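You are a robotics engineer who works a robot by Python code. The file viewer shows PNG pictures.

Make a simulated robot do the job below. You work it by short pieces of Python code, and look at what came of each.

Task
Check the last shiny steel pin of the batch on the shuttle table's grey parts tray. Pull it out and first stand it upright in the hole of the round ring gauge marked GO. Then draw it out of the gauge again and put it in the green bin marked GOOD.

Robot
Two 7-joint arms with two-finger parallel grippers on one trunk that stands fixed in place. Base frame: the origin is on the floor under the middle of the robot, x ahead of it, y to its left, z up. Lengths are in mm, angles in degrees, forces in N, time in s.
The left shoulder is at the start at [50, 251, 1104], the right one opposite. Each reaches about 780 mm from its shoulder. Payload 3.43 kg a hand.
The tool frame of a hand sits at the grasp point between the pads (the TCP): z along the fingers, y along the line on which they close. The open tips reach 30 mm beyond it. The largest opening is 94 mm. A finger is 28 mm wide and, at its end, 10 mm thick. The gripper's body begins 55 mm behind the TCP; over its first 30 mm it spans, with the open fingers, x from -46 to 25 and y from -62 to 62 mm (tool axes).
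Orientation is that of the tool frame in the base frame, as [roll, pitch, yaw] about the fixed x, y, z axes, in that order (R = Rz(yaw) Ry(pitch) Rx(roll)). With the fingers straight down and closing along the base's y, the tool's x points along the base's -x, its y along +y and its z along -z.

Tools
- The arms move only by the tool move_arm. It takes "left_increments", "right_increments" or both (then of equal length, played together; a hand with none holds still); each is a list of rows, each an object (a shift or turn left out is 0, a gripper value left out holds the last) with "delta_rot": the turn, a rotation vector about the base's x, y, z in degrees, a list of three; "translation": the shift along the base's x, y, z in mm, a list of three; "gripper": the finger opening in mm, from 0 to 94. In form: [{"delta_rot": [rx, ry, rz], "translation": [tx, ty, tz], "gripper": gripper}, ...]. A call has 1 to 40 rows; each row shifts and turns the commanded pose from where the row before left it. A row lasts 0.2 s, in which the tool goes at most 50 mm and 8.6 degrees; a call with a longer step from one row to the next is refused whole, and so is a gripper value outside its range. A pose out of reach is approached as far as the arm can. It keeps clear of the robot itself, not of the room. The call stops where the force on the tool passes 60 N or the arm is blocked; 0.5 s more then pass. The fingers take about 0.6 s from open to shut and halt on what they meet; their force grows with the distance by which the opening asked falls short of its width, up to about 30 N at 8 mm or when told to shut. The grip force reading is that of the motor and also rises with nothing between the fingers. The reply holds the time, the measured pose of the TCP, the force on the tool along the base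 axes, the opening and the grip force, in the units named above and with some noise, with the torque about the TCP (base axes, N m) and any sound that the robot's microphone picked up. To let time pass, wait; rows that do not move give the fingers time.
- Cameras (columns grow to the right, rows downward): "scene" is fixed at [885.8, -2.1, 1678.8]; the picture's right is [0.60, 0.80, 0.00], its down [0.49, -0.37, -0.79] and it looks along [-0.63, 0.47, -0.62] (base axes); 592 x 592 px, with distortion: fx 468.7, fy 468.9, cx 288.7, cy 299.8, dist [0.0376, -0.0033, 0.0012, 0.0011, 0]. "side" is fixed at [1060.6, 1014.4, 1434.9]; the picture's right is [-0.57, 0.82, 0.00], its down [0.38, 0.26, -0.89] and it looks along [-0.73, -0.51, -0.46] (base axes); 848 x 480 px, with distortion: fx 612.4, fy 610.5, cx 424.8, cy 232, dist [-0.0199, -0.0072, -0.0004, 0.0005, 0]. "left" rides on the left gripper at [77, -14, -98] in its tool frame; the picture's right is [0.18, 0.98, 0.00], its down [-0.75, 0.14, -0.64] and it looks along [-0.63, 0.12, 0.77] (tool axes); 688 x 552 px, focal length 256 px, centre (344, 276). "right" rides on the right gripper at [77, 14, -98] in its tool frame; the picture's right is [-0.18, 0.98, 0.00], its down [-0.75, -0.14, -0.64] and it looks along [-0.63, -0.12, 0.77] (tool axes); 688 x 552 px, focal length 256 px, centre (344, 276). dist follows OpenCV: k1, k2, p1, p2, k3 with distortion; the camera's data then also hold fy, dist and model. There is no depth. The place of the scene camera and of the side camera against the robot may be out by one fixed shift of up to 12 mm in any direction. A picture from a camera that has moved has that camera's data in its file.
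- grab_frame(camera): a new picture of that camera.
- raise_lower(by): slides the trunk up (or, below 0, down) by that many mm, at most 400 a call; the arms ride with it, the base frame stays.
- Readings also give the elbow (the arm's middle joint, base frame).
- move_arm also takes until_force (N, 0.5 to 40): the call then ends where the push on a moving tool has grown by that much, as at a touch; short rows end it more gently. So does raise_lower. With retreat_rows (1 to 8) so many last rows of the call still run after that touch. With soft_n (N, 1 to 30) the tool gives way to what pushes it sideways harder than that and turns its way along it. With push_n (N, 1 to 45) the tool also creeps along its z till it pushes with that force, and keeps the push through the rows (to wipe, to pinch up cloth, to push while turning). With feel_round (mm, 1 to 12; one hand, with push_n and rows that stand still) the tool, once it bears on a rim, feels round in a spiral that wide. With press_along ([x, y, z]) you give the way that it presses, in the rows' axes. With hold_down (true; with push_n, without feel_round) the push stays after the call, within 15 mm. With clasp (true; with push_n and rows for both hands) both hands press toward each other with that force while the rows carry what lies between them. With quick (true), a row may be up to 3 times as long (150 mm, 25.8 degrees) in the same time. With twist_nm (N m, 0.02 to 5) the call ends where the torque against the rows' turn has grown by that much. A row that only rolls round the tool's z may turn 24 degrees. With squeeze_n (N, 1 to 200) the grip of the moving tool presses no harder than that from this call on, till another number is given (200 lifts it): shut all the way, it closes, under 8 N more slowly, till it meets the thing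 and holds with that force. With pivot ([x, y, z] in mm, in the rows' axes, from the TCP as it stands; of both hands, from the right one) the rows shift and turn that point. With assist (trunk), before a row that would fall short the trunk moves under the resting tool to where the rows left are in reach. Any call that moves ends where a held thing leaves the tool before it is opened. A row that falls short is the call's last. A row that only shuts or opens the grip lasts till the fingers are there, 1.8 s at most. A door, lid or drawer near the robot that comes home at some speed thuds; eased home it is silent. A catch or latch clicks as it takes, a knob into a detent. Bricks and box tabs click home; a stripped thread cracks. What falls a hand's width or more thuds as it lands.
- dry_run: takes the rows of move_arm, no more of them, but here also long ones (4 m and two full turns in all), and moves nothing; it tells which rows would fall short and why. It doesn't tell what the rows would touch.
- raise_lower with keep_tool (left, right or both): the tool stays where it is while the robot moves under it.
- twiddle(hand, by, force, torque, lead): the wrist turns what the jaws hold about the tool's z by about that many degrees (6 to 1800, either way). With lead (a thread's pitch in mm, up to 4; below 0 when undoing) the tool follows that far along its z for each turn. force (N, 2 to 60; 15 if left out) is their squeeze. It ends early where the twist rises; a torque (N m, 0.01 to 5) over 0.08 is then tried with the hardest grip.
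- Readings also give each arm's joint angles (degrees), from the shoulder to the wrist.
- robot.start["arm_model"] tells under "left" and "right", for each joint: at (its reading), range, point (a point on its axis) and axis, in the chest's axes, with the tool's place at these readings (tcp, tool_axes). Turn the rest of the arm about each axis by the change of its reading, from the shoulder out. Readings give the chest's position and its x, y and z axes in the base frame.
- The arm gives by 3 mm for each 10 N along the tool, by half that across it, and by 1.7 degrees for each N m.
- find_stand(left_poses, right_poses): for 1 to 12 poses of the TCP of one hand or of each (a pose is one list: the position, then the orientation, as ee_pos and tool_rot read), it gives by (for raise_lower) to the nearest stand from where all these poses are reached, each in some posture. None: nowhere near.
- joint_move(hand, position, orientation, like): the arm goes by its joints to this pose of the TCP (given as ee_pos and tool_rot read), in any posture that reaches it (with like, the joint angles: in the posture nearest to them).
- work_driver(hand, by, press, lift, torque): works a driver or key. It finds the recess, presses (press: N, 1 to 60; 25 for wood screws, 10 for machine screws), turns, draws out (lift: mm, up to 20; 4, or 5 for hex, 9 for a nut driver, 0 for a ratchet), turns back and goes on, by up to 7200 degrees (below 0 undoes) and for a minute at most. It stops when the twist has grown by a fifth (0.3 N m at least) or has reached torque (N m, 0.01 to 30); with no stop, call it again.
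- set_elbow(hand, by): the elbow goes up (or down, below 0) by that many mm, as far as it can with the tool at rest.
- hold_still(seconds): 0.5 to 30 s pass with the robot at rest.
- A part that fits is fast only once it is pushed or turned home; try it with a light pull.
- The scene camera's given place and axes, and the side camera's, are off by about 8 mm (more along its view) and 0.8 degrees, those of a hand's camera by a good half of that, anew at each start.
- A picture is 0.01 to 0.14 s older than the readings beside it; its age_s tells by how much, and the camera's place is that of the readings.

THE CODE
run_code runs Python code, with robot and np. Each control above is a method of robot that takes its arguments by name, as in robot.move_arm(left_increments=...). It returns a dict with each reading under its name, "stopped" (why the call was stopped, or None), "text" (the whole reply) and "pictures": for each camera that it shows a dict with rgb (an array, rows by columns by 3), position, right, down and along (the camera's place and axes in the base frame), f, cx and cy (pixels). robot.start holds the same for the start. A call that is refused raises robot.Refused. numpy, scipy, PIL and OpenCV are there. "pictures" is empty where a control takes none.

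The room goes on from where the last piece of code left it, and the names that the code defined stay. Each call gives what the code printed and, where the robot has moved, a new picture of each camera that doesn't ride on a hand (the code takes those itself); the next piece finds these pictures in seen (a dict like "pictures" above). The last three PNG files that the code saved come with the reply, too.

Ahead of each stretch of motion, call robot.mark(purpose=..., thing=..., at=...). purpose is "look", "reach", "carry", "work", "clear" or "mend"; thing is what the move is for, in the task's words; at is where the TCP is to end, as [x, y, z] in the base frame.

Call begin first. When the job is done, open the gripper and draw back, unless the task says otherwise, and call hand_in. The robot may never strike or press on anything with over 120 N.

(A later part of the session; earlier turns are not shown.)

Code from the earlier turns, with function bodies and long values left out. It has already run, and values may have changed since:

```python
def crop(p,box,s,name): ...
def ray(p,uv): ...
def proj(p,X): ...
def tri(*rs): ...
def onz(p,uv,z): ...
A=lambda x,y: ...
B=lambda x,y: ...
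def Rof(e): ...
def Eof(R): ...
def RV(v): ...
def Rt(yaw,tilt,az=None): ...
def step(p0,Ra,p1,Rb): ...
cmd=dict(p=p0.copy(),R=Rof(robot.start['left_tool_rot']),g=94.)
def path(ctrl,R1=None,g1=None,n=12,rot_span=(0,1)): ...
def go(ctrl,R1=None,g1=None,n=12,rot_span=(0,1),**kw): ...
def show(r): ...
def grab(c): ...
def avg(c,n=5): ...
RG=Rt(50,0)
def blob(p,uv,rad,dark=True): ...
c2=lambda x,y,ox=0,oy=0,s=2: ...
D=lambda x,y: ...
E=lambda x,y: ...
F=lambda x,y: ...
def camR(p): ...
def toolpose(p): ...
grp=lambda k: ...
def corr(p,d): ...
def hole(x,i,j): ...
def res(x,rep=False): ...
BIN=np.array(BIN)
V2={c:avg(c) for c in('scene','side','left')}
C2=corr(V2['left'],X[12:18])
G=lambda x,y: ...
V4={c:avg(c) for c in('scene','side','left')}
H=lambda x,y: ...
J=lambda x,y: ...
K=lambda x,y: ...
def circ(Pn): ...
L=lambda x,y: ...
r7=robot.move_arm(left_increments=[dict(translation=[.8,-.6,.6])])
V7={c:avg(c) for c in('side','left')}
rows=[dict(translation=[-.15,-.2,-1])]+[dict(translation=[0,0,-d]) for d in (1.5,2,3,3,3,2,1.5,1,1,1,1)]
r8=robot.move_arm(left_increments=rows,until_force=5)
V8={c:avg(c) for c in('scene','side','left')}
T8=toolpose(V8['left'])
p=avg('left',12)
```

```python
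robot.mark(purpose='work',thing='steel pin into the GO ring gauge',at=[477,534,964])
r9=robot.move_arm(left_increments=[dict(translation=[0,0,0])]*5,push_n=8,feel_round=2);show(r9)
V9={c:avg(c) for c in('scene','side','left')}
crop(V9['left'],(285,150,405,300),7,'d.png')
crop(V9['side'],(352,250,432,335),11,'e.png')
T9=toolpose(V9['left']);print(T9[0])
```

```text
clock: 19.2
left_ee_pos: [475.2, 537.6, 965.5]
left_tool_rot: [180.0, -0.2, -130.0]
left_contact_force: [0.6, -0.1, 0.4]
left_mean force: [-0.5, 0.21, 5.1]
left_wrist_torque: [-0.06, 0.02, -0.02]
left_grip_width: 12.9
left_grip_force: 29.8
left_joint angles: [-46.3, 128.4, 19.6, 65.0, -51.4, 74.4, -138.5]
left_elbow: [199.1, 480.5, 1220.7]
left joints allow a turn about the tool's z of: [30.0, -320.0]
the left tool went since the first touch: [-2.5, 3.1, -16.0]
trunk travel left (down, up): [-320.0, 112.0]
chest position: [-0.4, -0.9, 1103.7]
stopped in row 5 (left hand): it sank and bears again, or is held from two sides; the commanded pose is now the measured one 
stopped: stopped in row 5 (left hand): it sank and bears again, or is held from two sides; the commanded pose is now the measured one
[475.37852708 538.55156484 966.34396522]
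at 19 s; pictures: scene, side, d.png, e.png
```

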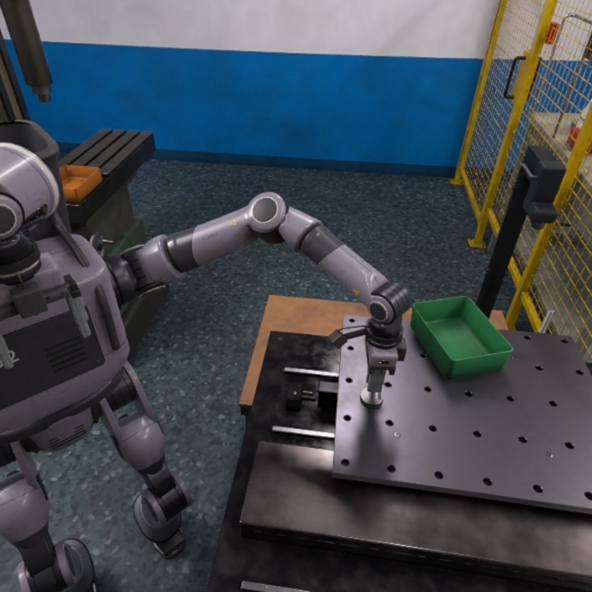

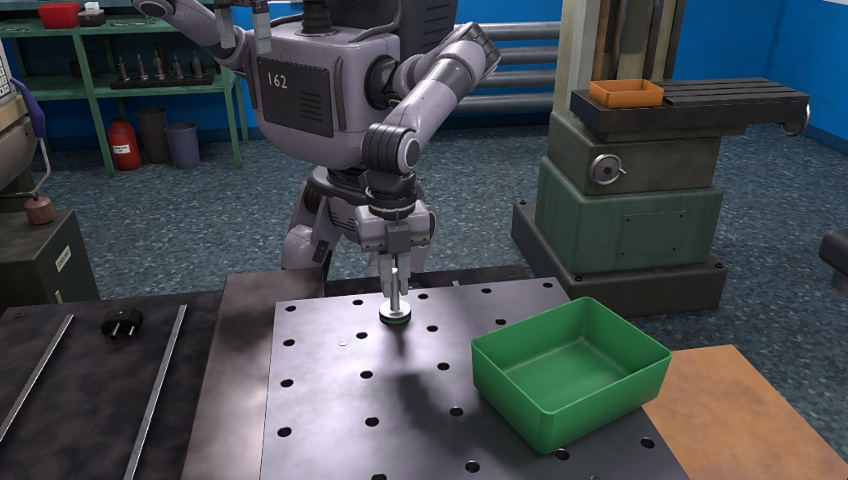

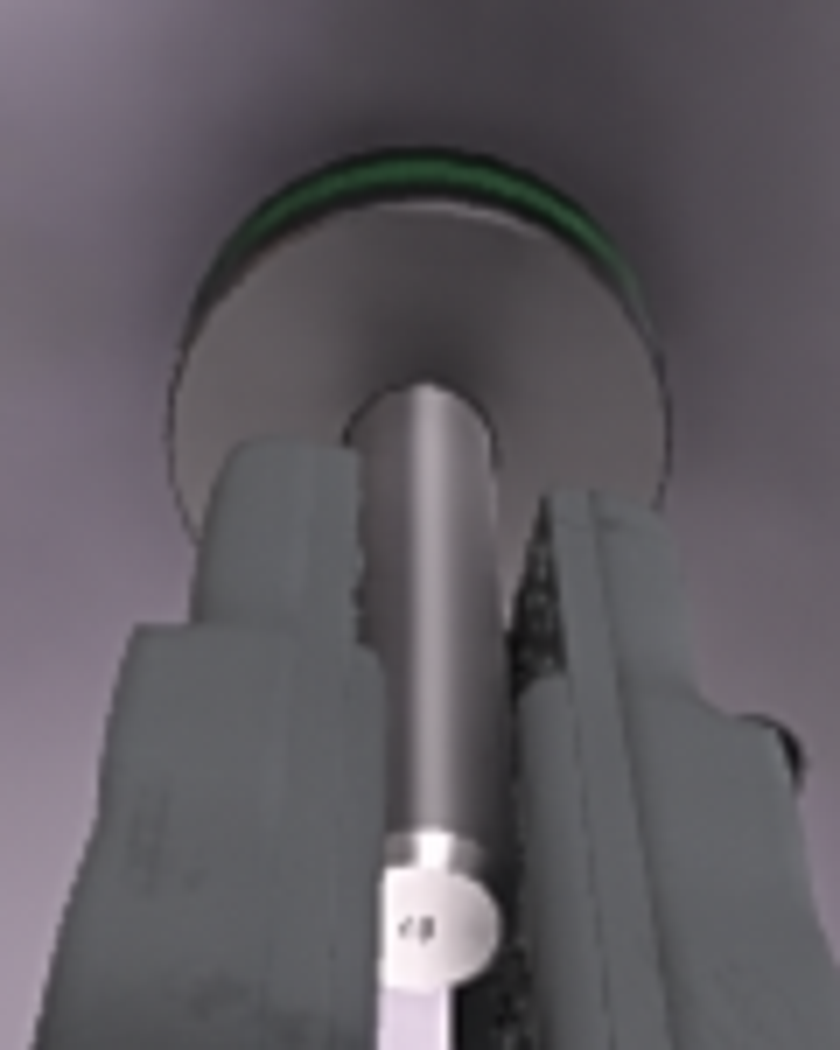

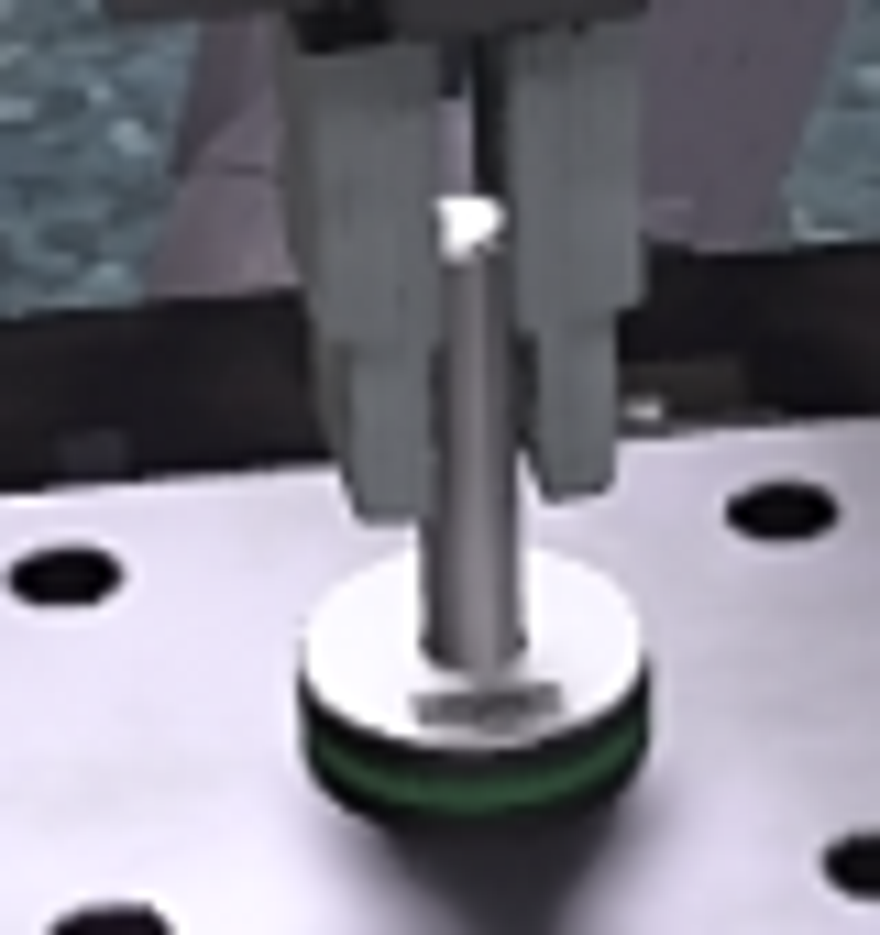

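```python
cmd['p']=np.array([475.2,538.,965.8]);cmd['R']=RG
robot.mark(purpose='clear',thing='steel pin standing in the GO ring gauge',at=cmd['p'].tolist())
r10=robot.move_arm(left_increments=[dict(gripper=36)]+[dict(translation=[0,0,0])]*7);show(r10)
V10={c:avg(c) for c in('scene','side','left')}
crop(V10['left'],(285,150,405,300),7,'d.png')
crop(V10['side'],(352,250,432,335),11,'e.png')
```

```text
clock: 21.4
left_ee_pos: [474.4, 536.8, 964.8]
left_tool_rot: [180.0, -0.2, -130.0]
left_contact_force: [0.1, -0.2, 0.3]
left_mean force: [-0.04, 0.0, 0.27]
left_wrist_torque: [0.0, -0.01, -0.02]
left_grip_width: 36.1
left_grip_force: 0.0
left_joint angles: [-46.4, 128.3, 19.6, 65.1, -51.4, 74.3, -138.5]
left_elbow: [199.1, 480.5, 1220.7]
left joints allow a turn about the tool's z of: [30.0, -320.0]
trunk travel left (down, up): [-320.0, 112.0]
chest position: [-0.3, -0.8, 1103.9] 
stopped: None
at 21 s; pictures: scene, side, d.png, e.png
```

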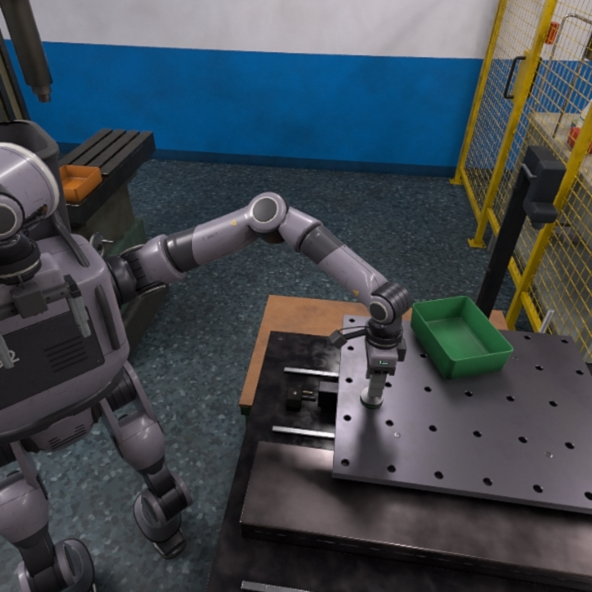

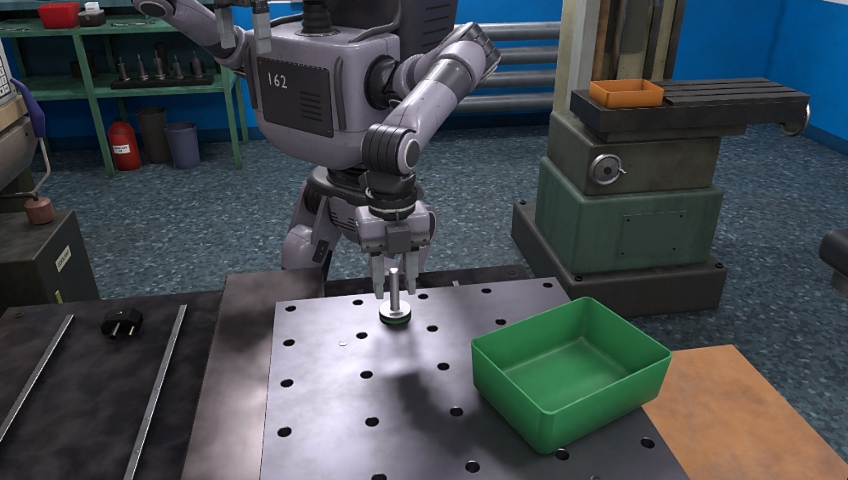

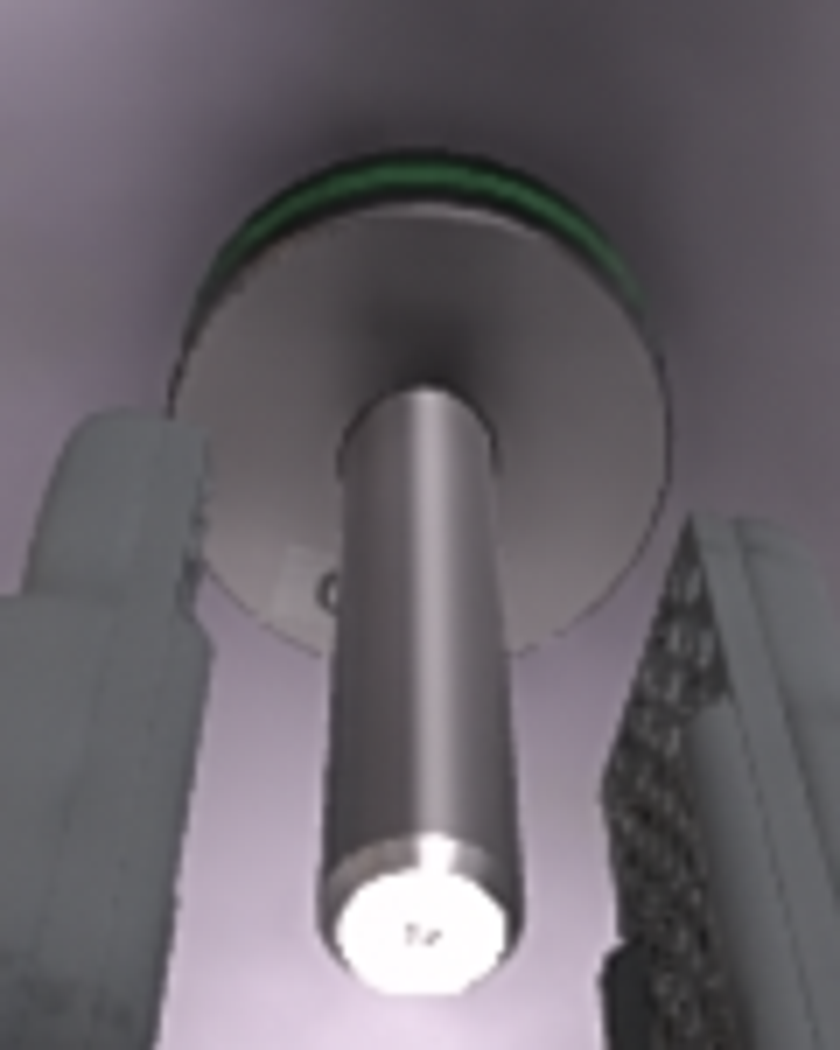

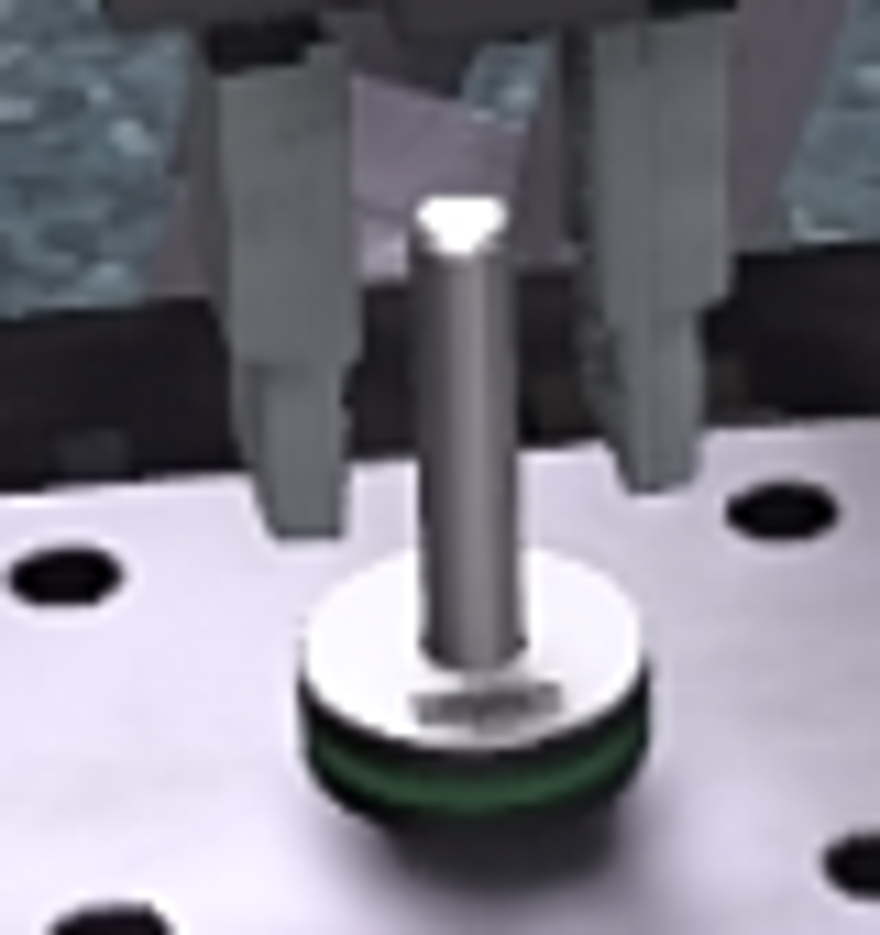

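```python
robot.mark(purpose='reach',thing='steel pin in the GO ring gauge',at=cmd['p'].tolist())
r11=robot.move_arm(left_increments=[dict(gripper=0)]);show(r11)
assert 10<r11['left_grip_width']<15
cmd['p']=np.array([475.,537.6,965.5]);cmd['R']=Rof([180,-.2,-130])
robot.mark(purpose='work',thing='steel pin out of the GO ring gauge',at=(cmd['p']+[0,0,30]).tolist())
r12=go([cmd['p']+[0,0,30]],n=7)
V12={c:avg(c) for c in('scene','side','left')}
crop(V12['left'],(285,130,405,300),6,'d.png')
crop(V12['side'],(352,240,432,335),10,'e.png')
```

```text
clock: 22.2
left_ee_pos: [474.5, 536.7, 964.9]
left_tool_rot: [180.0, -0.2, -130.0]
left_contact_force: [-0.6, -0.4, -0.5]
left_mean force: [0.18, -0.26, -0.01]
left_wrist_torque: [0.01, 0.01, 0.0]
left_grip_width: 13.0
left_grip_force: 29.9
left_joint angles: [-46.4, 128.3, 19.6, 65.1, -51.4, 74.3, -138.5]
left_elbow: [199.1, 480.5, 1220.7]
left joints allow a turn about the tool's z of: [30.0, -320.0]
trunk travel left (down, up): [-320.0, 112.0]
chest position: [-0.3, -0.8, 1103.9] 
stopped: None
clock: 23.9
left_ee_pos: [474.7, 537.1, 994.3]
left_tool_rot: [180.0, -0.2, -130.0]
left_contact_force: [-0.7, 0.7, -1.1]
left_wrist_torque: [0.0, 0.01, 0.0]
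left_grip_width: 13.1
left_grip_force: 29.8
left_joint angles: [-43.5, 129.3, 19.7, 63.4, -50.9, 78.4, -139.1]
left_elbow: [197.6, 479.0, 1232.1]
left joints allow a turn about the tool's z of: [30.0, -320.0]
trunk travel left (down, up): [-320.0, 112.0]
chest position: [-0.3, -0.8, 1103.9] 
stopped: None
at 24 s; pictures: scene, side, d.png, e.png
```

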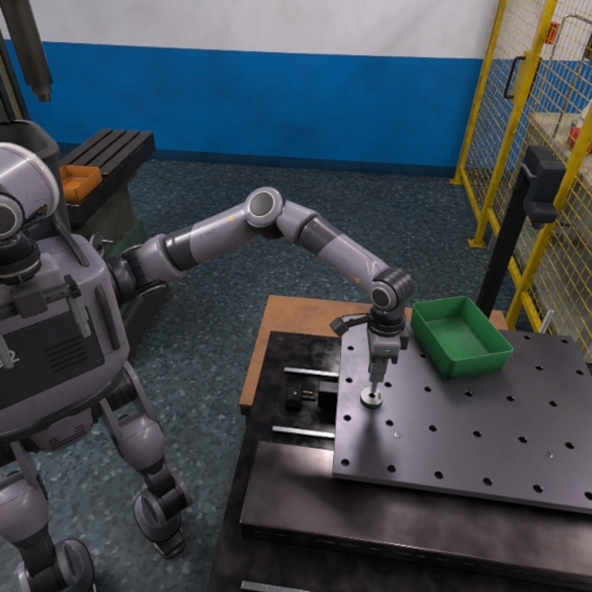

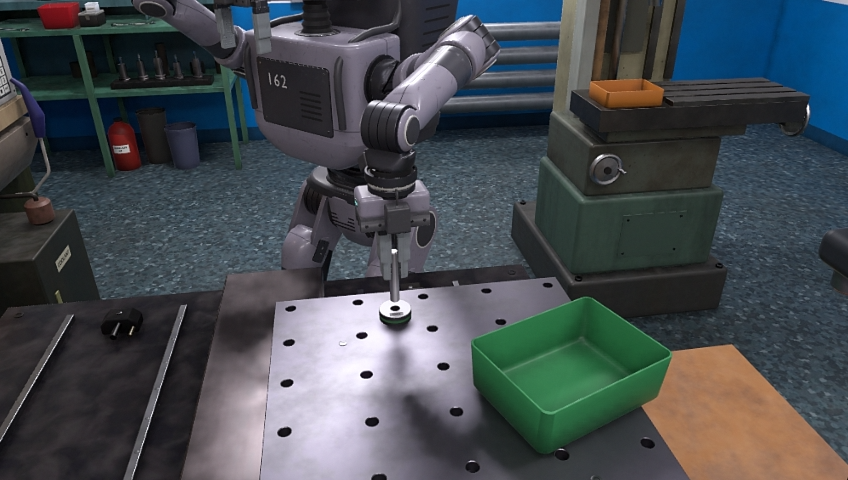

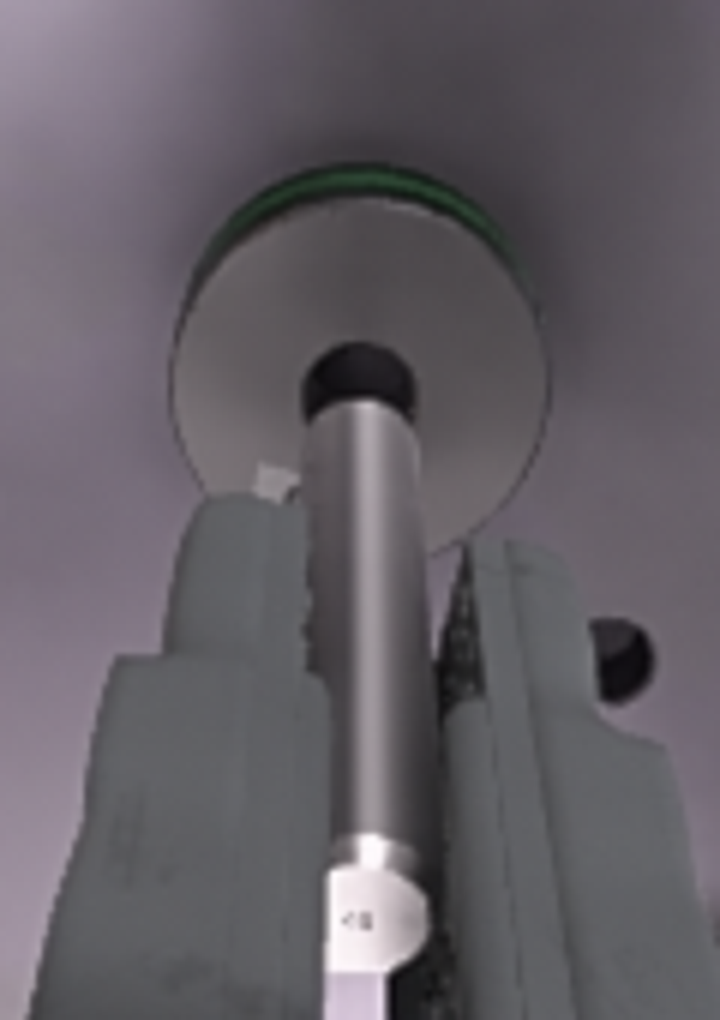

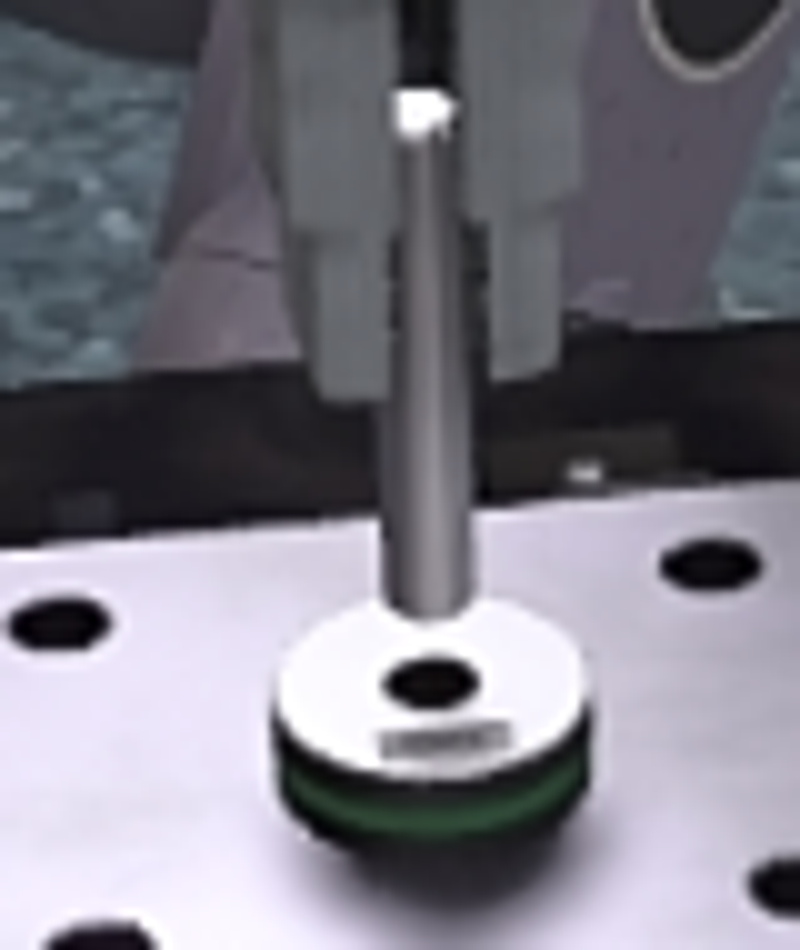

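```python
bc=BIN.mean(0);bu=np.array([.912,-.41,0]);bv=np.array([.41,.912,0])
RB=Rt(52,42)
PB=bc-22*bu-12*bv;PB[2]=963
ctrl=[[474,545,1085],[PB[0]-8,PB[1]-25,1120],PB]
rows,_,_=path(ctrl,RB,None,16,(.05,.85))
def box(x,y,z):return np.array([[a,b,c] for a in np.linspace(*x,5) for b in np.linspace(*y,7) for c in np.linspace(*z,9)])
parts=dict(pin=box((-8,7),(-7,7),(0,76)),fing=box((-15,15),(-38,38),(-55,30)),body=box((-46,25),(-62,62),(-130,-55)),cam=box((70,120),(-40,10),(-145,-95)))
def clear(Pw):
    q=Pw-bc;u=np.abs(q@bu)-97;v=np.abs(q@bv)-72
    d=np.where((u<0)&(v<0),-np.maximum(u,v),np.hypot(np.maximum(u,0),np.maximum(v,0)))
    return np.hypot(d,np.maximum(q[:,2],0)).min()
p=cmd['p'].copy();R=cmd['R'].copy()
for r in rows:
    p=p+r['translation'];R=RV(r['delta_rot'])@R
    print(p.round(),round(np.linalg.norm(r['translation'])),{k:round(clear(v@R.T+p)) for k,v in parts.items()},round(np.linalg.norm(p-190*R[:,2]-[50,251,1104])))
print(robot.dry_run(left_increments=rows+[dict(translation=[0,0,-16])])['text'])
```

```text
[ 475.  539. 1004.] 9 {'pin': 167, 'fing': 153, 'body': 153, 'cam': 279} 522
[ 474.  544. 1017.] 14 {'pin': 162, 'fing': 150, 'body': 160, 'cam': 283} 524
[ 473.  556. 1032.] 19 {'pin': 149, 'fing': 143, 'body': 168, 'cam': 285} 524
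[ 471.  573. 1046.] 23 {'pin': 130, 'fing': 134, 'body': 175, 'cam': 283} 525
[ 468.  596. 1058.] 26 {'pin': 108, 'fing': 122, 'body': 180, 'cam': 275} 528
[ 465.  623. 1067.] 28 {'pin': 85, 'fing': 111, 'body': 183, 'cam': 264} 531
[ 462.  653. 1071.] 30 {'pin': 63, 'fing': 100, 'body': 182, 'cam': 247} 535
[ 459.  683. 1071.] 31 {'pin': 48, 'fing': 90, 'body': 173, 'cam': 227} 539
[ 457.  713. 1066.] 31 {'pin': 37, 'fing': 76, 'body': 155, 'cam': 202} 542
[ 454.  741. 1056.] 30 {'pin': 43, 'fing': 64, 'body': 135, 'cam': 175} 545
[ 453.  765. 1040.] 28 {'pin': 56, 'fing': 52, 'body': 113, 'cam': 145} 547
[ 452.  783. 1022.] 26 {'pin': 53, 'fing': 47, 'body': 89, 'cam': 116} 548
[ 452.  796. 1003.] 23 {'pin': 39, 'fing': 44, 'body': 69, 'cam': 92} 552
[453. 803. 985.] 19 {'pin': 32, 'fing': 37, 'body': 51, 'cam': 75} 557
[453. 807. 971.] 14 {'pin': 29, 'fing': 31, 'body': 37, 'cam': 63} 560
[454. 808. 963.] 9 {'pin': 27, 'fing': 27, 'body': 29, 'cam': 57} 561
every row is in reach
at 24 s; pictures: scene, side
```

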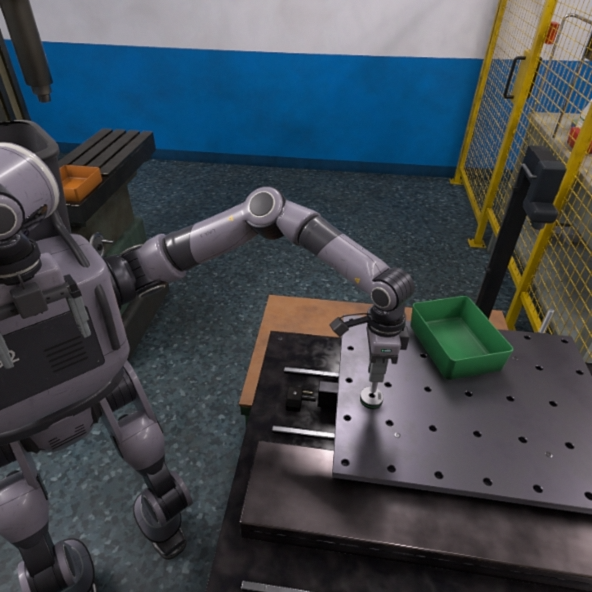

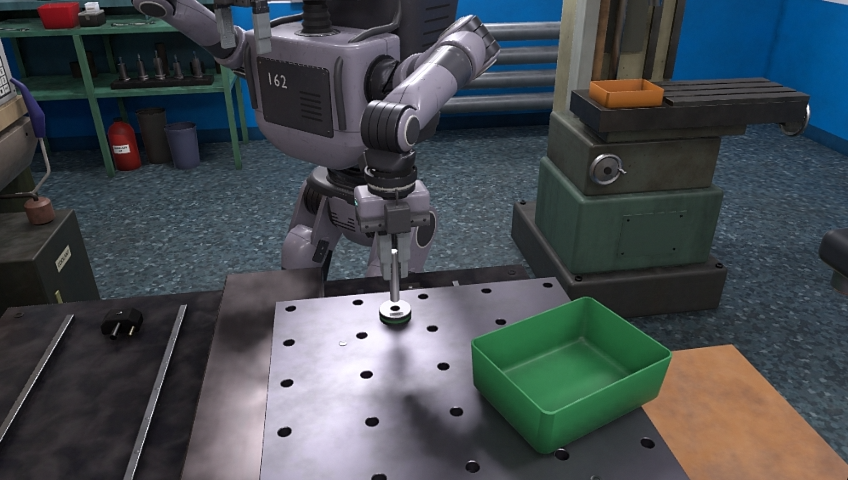

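```python
robot.mark(purpose='carry',thing='steel pin to the green GOOD bin',at=[float(PB[0]),float(PB[1]),953.])
r13=go(ctrl,RB,None,16,(.05,.85))
if not r13['stopped']:
    r14=robot.move_arm(left_increments=[dict(translation=[0,0,-d]) for d in (3,3,2,2,1.5,1.5,1)],until_force=2.5);show(r14)
V14={c:avg(c,2) for c in('scene','side','left')}
crop(V14['left'],(0,0,688,552),1.5,'d.png')
crop(V14['side'],(430,220,700,470),4,'e.png')
```

```text
clock: 27.6
left_ee_pos: [454.5, 807.8, 959.5]
left_tool_rot: [179.8, 42.0, -128.2]
left_contact_force: [0.2, -0.7, -1.2]
left_wrist_torque: [-0.05, 0.02, 0.03]
left_grip_width: 13.1
left_grip_force: 29.9
left_joint angles: [-54.2, 113.7, 16.6, 42.8, -67.0, 35.3, -155.8]
left_elbow: [160.6, 517.6, 1162.6]
left joints allow a turn about the tool's z of: [10.0, -360.0]
trunk travel left (down, up): [-320.0, 112.0]
chest position: [-0.2, -0.7, 1103.9] 
stopped: None
clock: 29.2
left_ee_pos: [453.8, 806.7, 953.3]
left_tool_rot: [179.9, 42.5, -128.2]
left_contact_force: [1.1, 0.8, 0.2]
left_wrist_torque: [-0.01, -0.02, 0.0]
left_grip_width: 13.1
left_grip_force: 30.5
left_joint angles: [-55.8, 113.6, 17.0, 42.7, -66.5, 33.9, -155.7]
left_elbow: [162.6, 524.6, 1156.0]
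left joints allow a turn about the tool's z of: [10.0, -360.0]
trunk travel left (down, up): [-320.0, 112.0]
chest position: [-0.3, -0.8, 1103.9]
stopped in row 6 (left hand): the force on the tool changed by as much as was asked; the commanded pose now lies on the row's line, as far along as the tool got 
stopped: stopped in row 6 (left hand): the force on the tool changed by as much as was asked; the commanded pose now lies on the row's line, as far along as the tool got
at 29 s; pictures: scene, side, d.png, e.png
```

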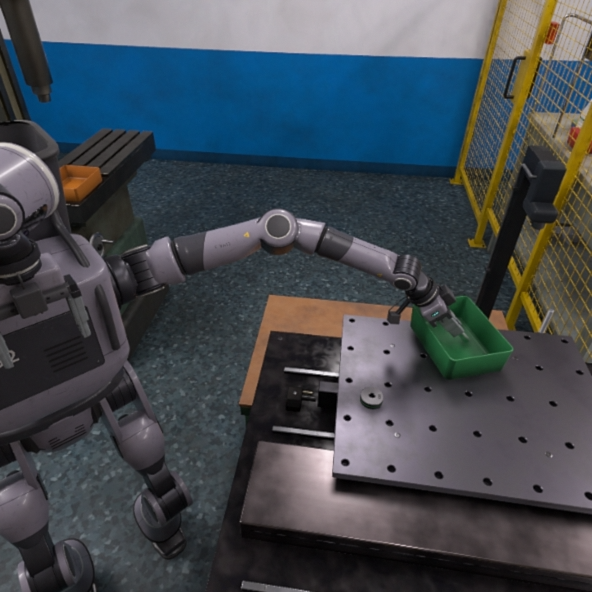

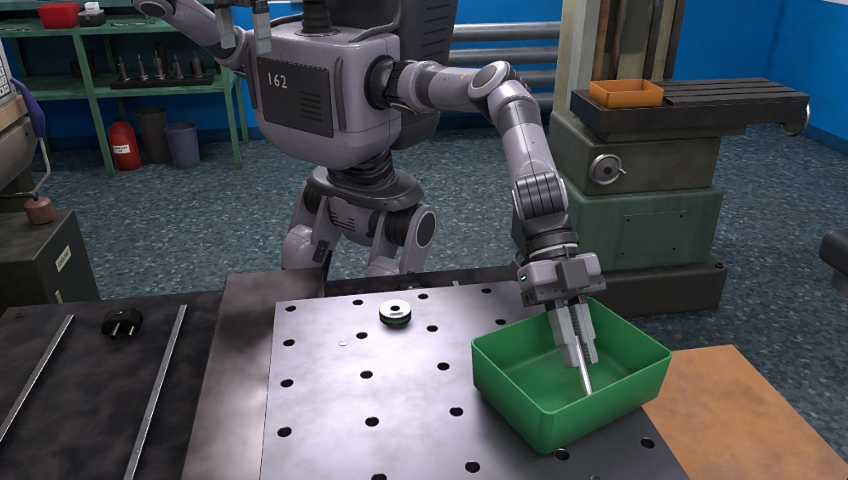

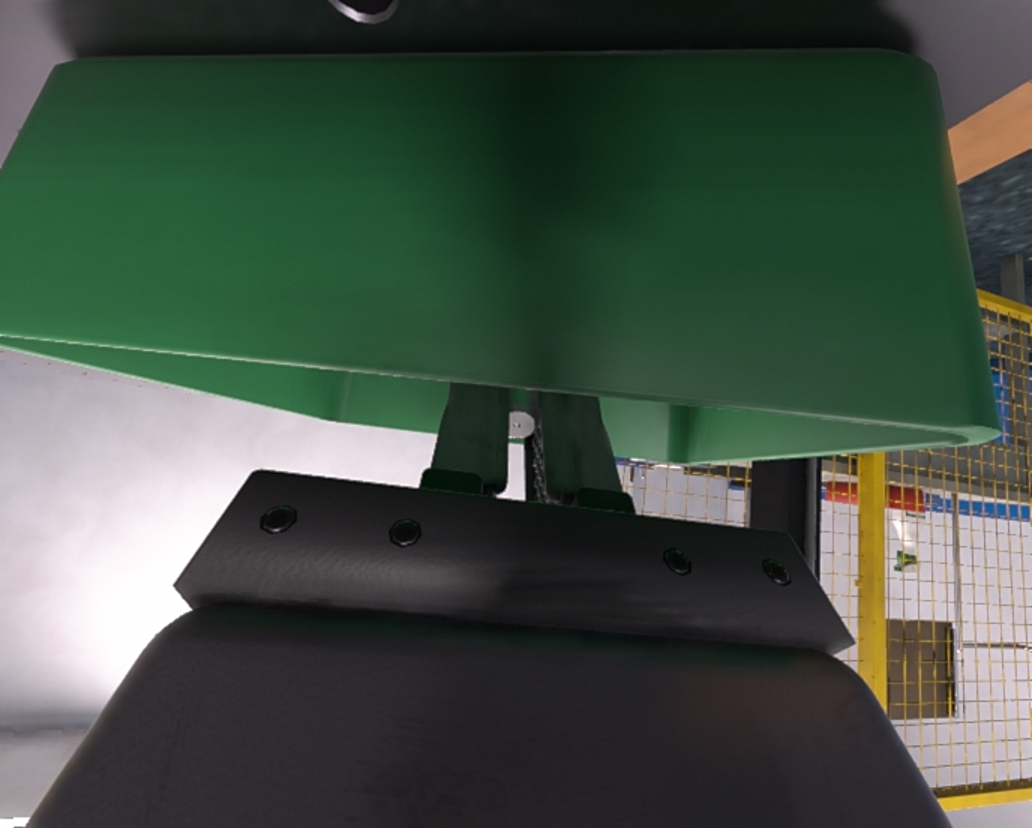

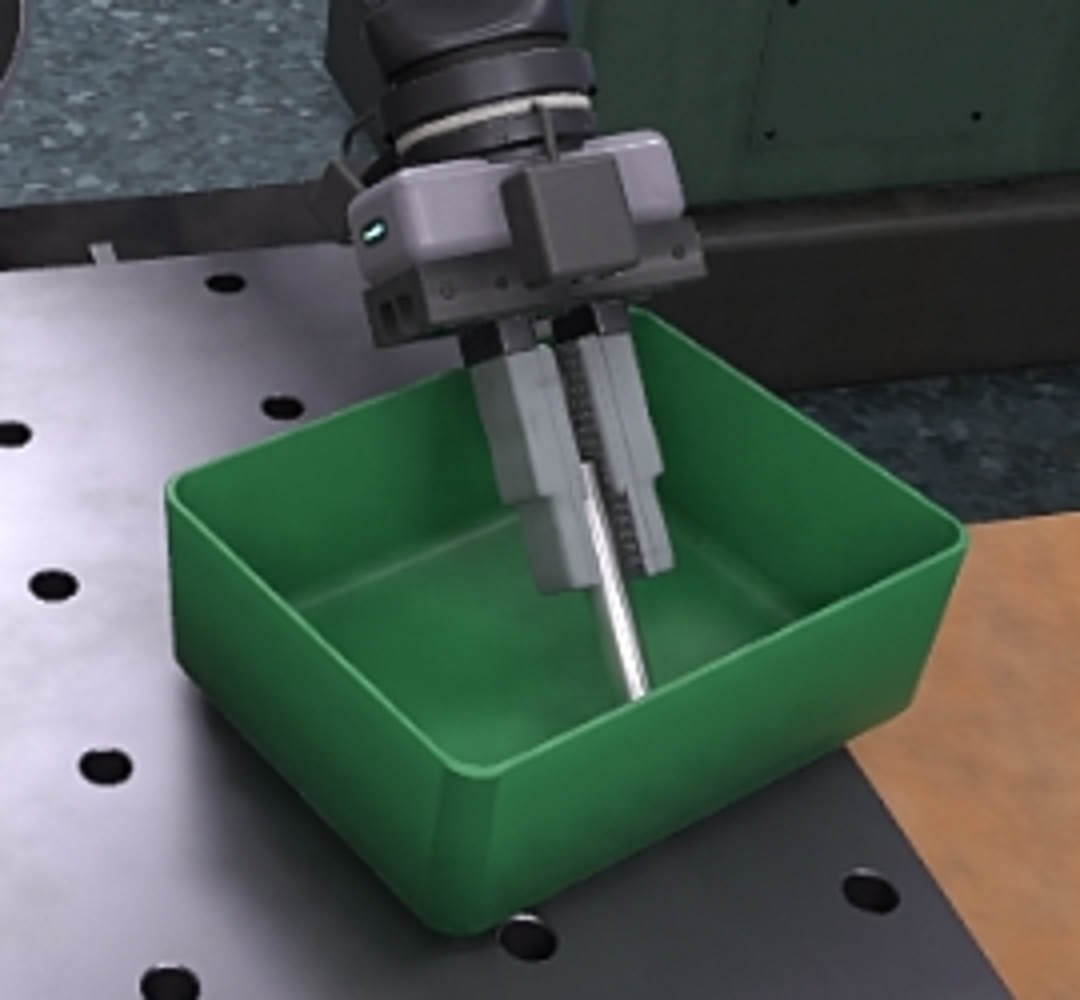

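```python
cmd['p']=np.array([453.8,807.5,953.3]);cmd['R']=RB
PE=np.array([375,690,1100.])
robot.mark(purpose='clear',thing='steel pin in the green GOOD bin',at=PE.tolist())
r15=robot.move_arm(left_increments=[dict(gripper=44)]);show(r15)
r16=go([[450,803,1060],PE],Rt(52,32),94,n=10,rot_span=(.3,1))
V16={c:avg(c,3) for c in('scene','side','left')}
crop(V16['scene'],(330,270,530,430),5,'d.png')
crop(V16['side'],(360,250,700,470),3.5,'e.png')
crop(V16['left'],(0,0,688,552),1.4,'f.png')
```

```text
clock: 29.8
left_ee_pos: [453.7, 806.9, 953.5]
left_tool_rot: [179.9, 41.9, -128.2]
left_contact_force: [0.5, 0.2, -0.3]
left_mean force: [-0.34, 0.16, -0.44]
left_wrist_torque: [0.0, 0.0, -0.04]
left_grip_width: 43.9
left_grip_force: 0.1
left_joint angles: [-56.6, 113.7, 17.8, 41.7, -65.5, 34.7, -156.9]
left_elbow: [168.3, 524.4, 1158.6]
left joints allow a turn about the tool's z of: [10.0, -360.0]
trunk travel left (down, up): [-320.0, 112.0]
chest position: [-0.3, -0.8, 1103.9] 
stopped: None
clock: 32.3
left_ee_pos: [373.9, 690.3, 1100.6]
left_tool_rot: [180.0, 32.4, -128.0]
left_contact_force: [0.9, 1.3, 0.2]
left_wrist_torque: [0.01, 0.01, 0.02]
left_grip_width: 94.0
left_grip_force: 0.2
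left_joint angles: [12.2, 119.1, -17.1, 81.1, -81.7, 65.6, -139.8]
left_elbow: [39.5, 511.2, 1245.2]
left joints allow a turn about the tool's z of: [30.0, -330.0]
trunk travel left (down, up): [-320.0, 112.0]
chest position: [-0.2, -0.7, 1103.9] 
stopped: None
at 32 s; pictures: scene, side, d.png, e.png, f.png
```

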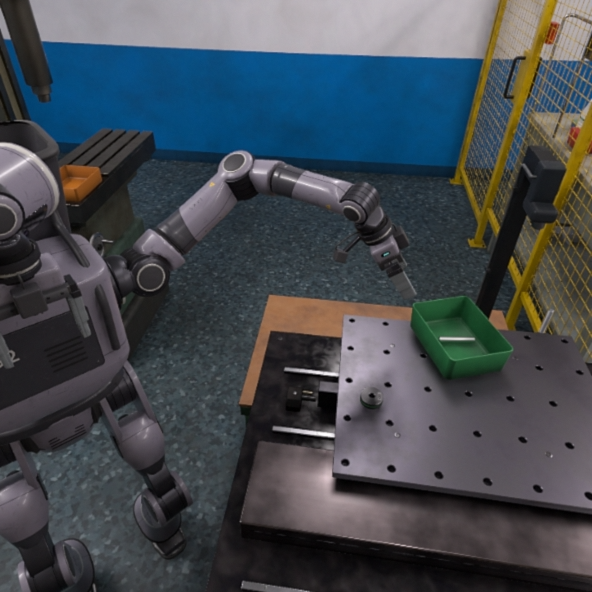

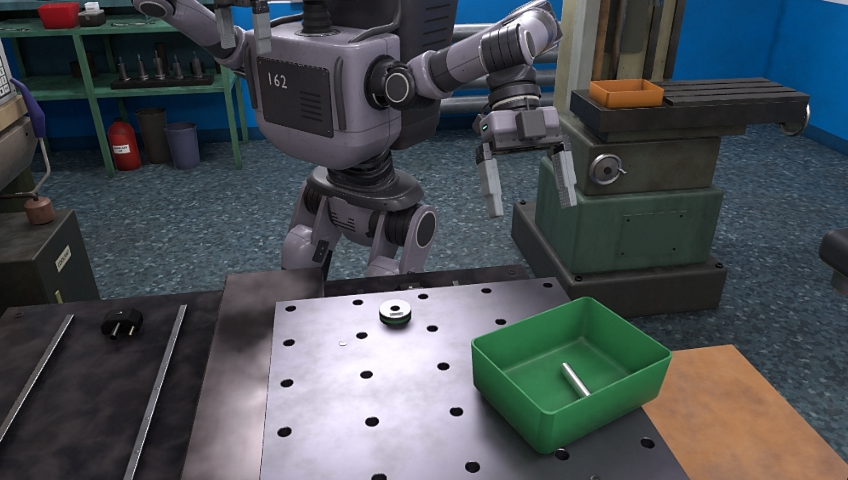

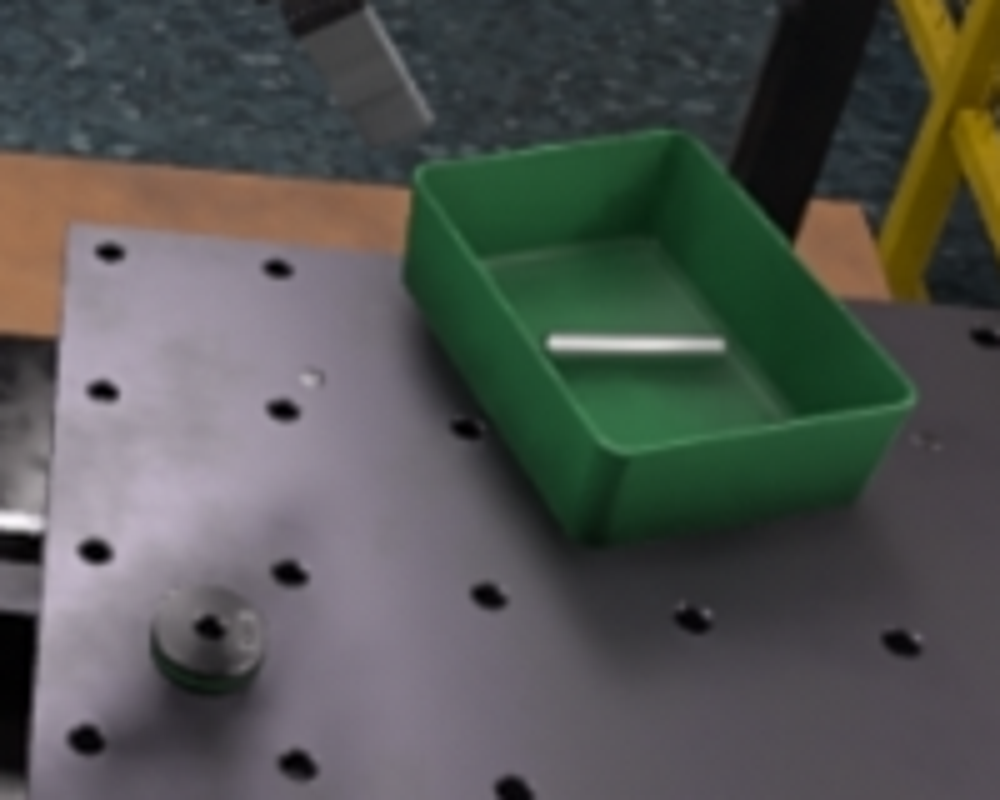

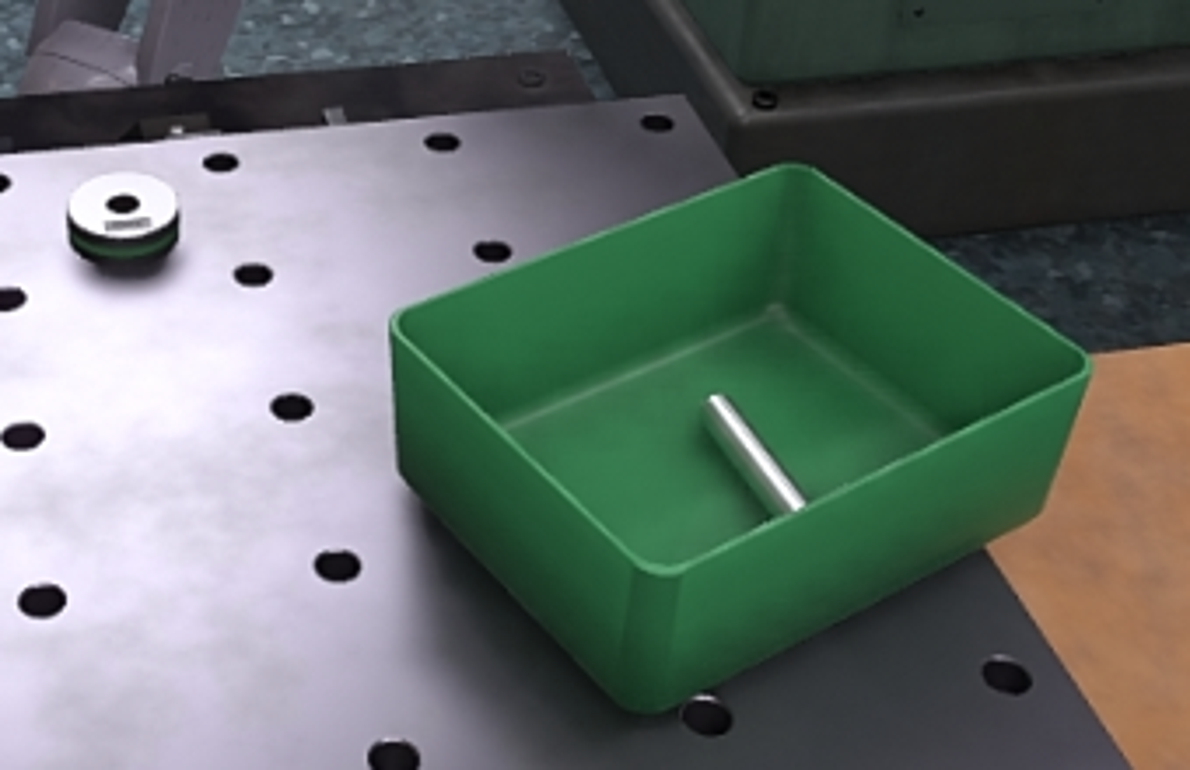

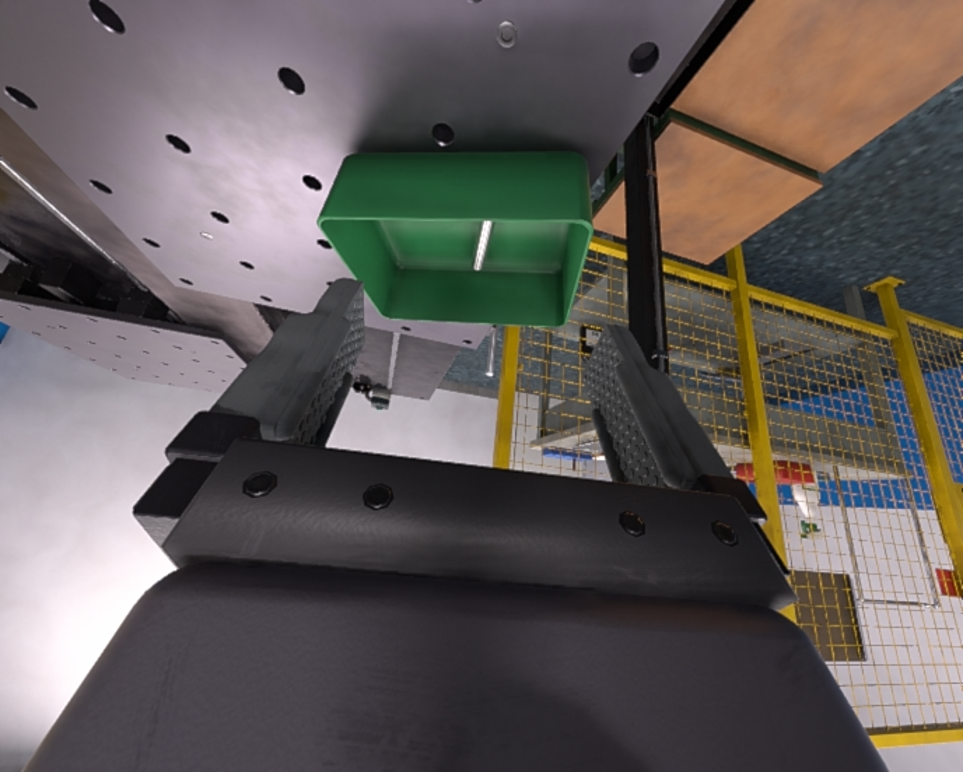

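Request:
hand_in()

```text
Handed in.
```

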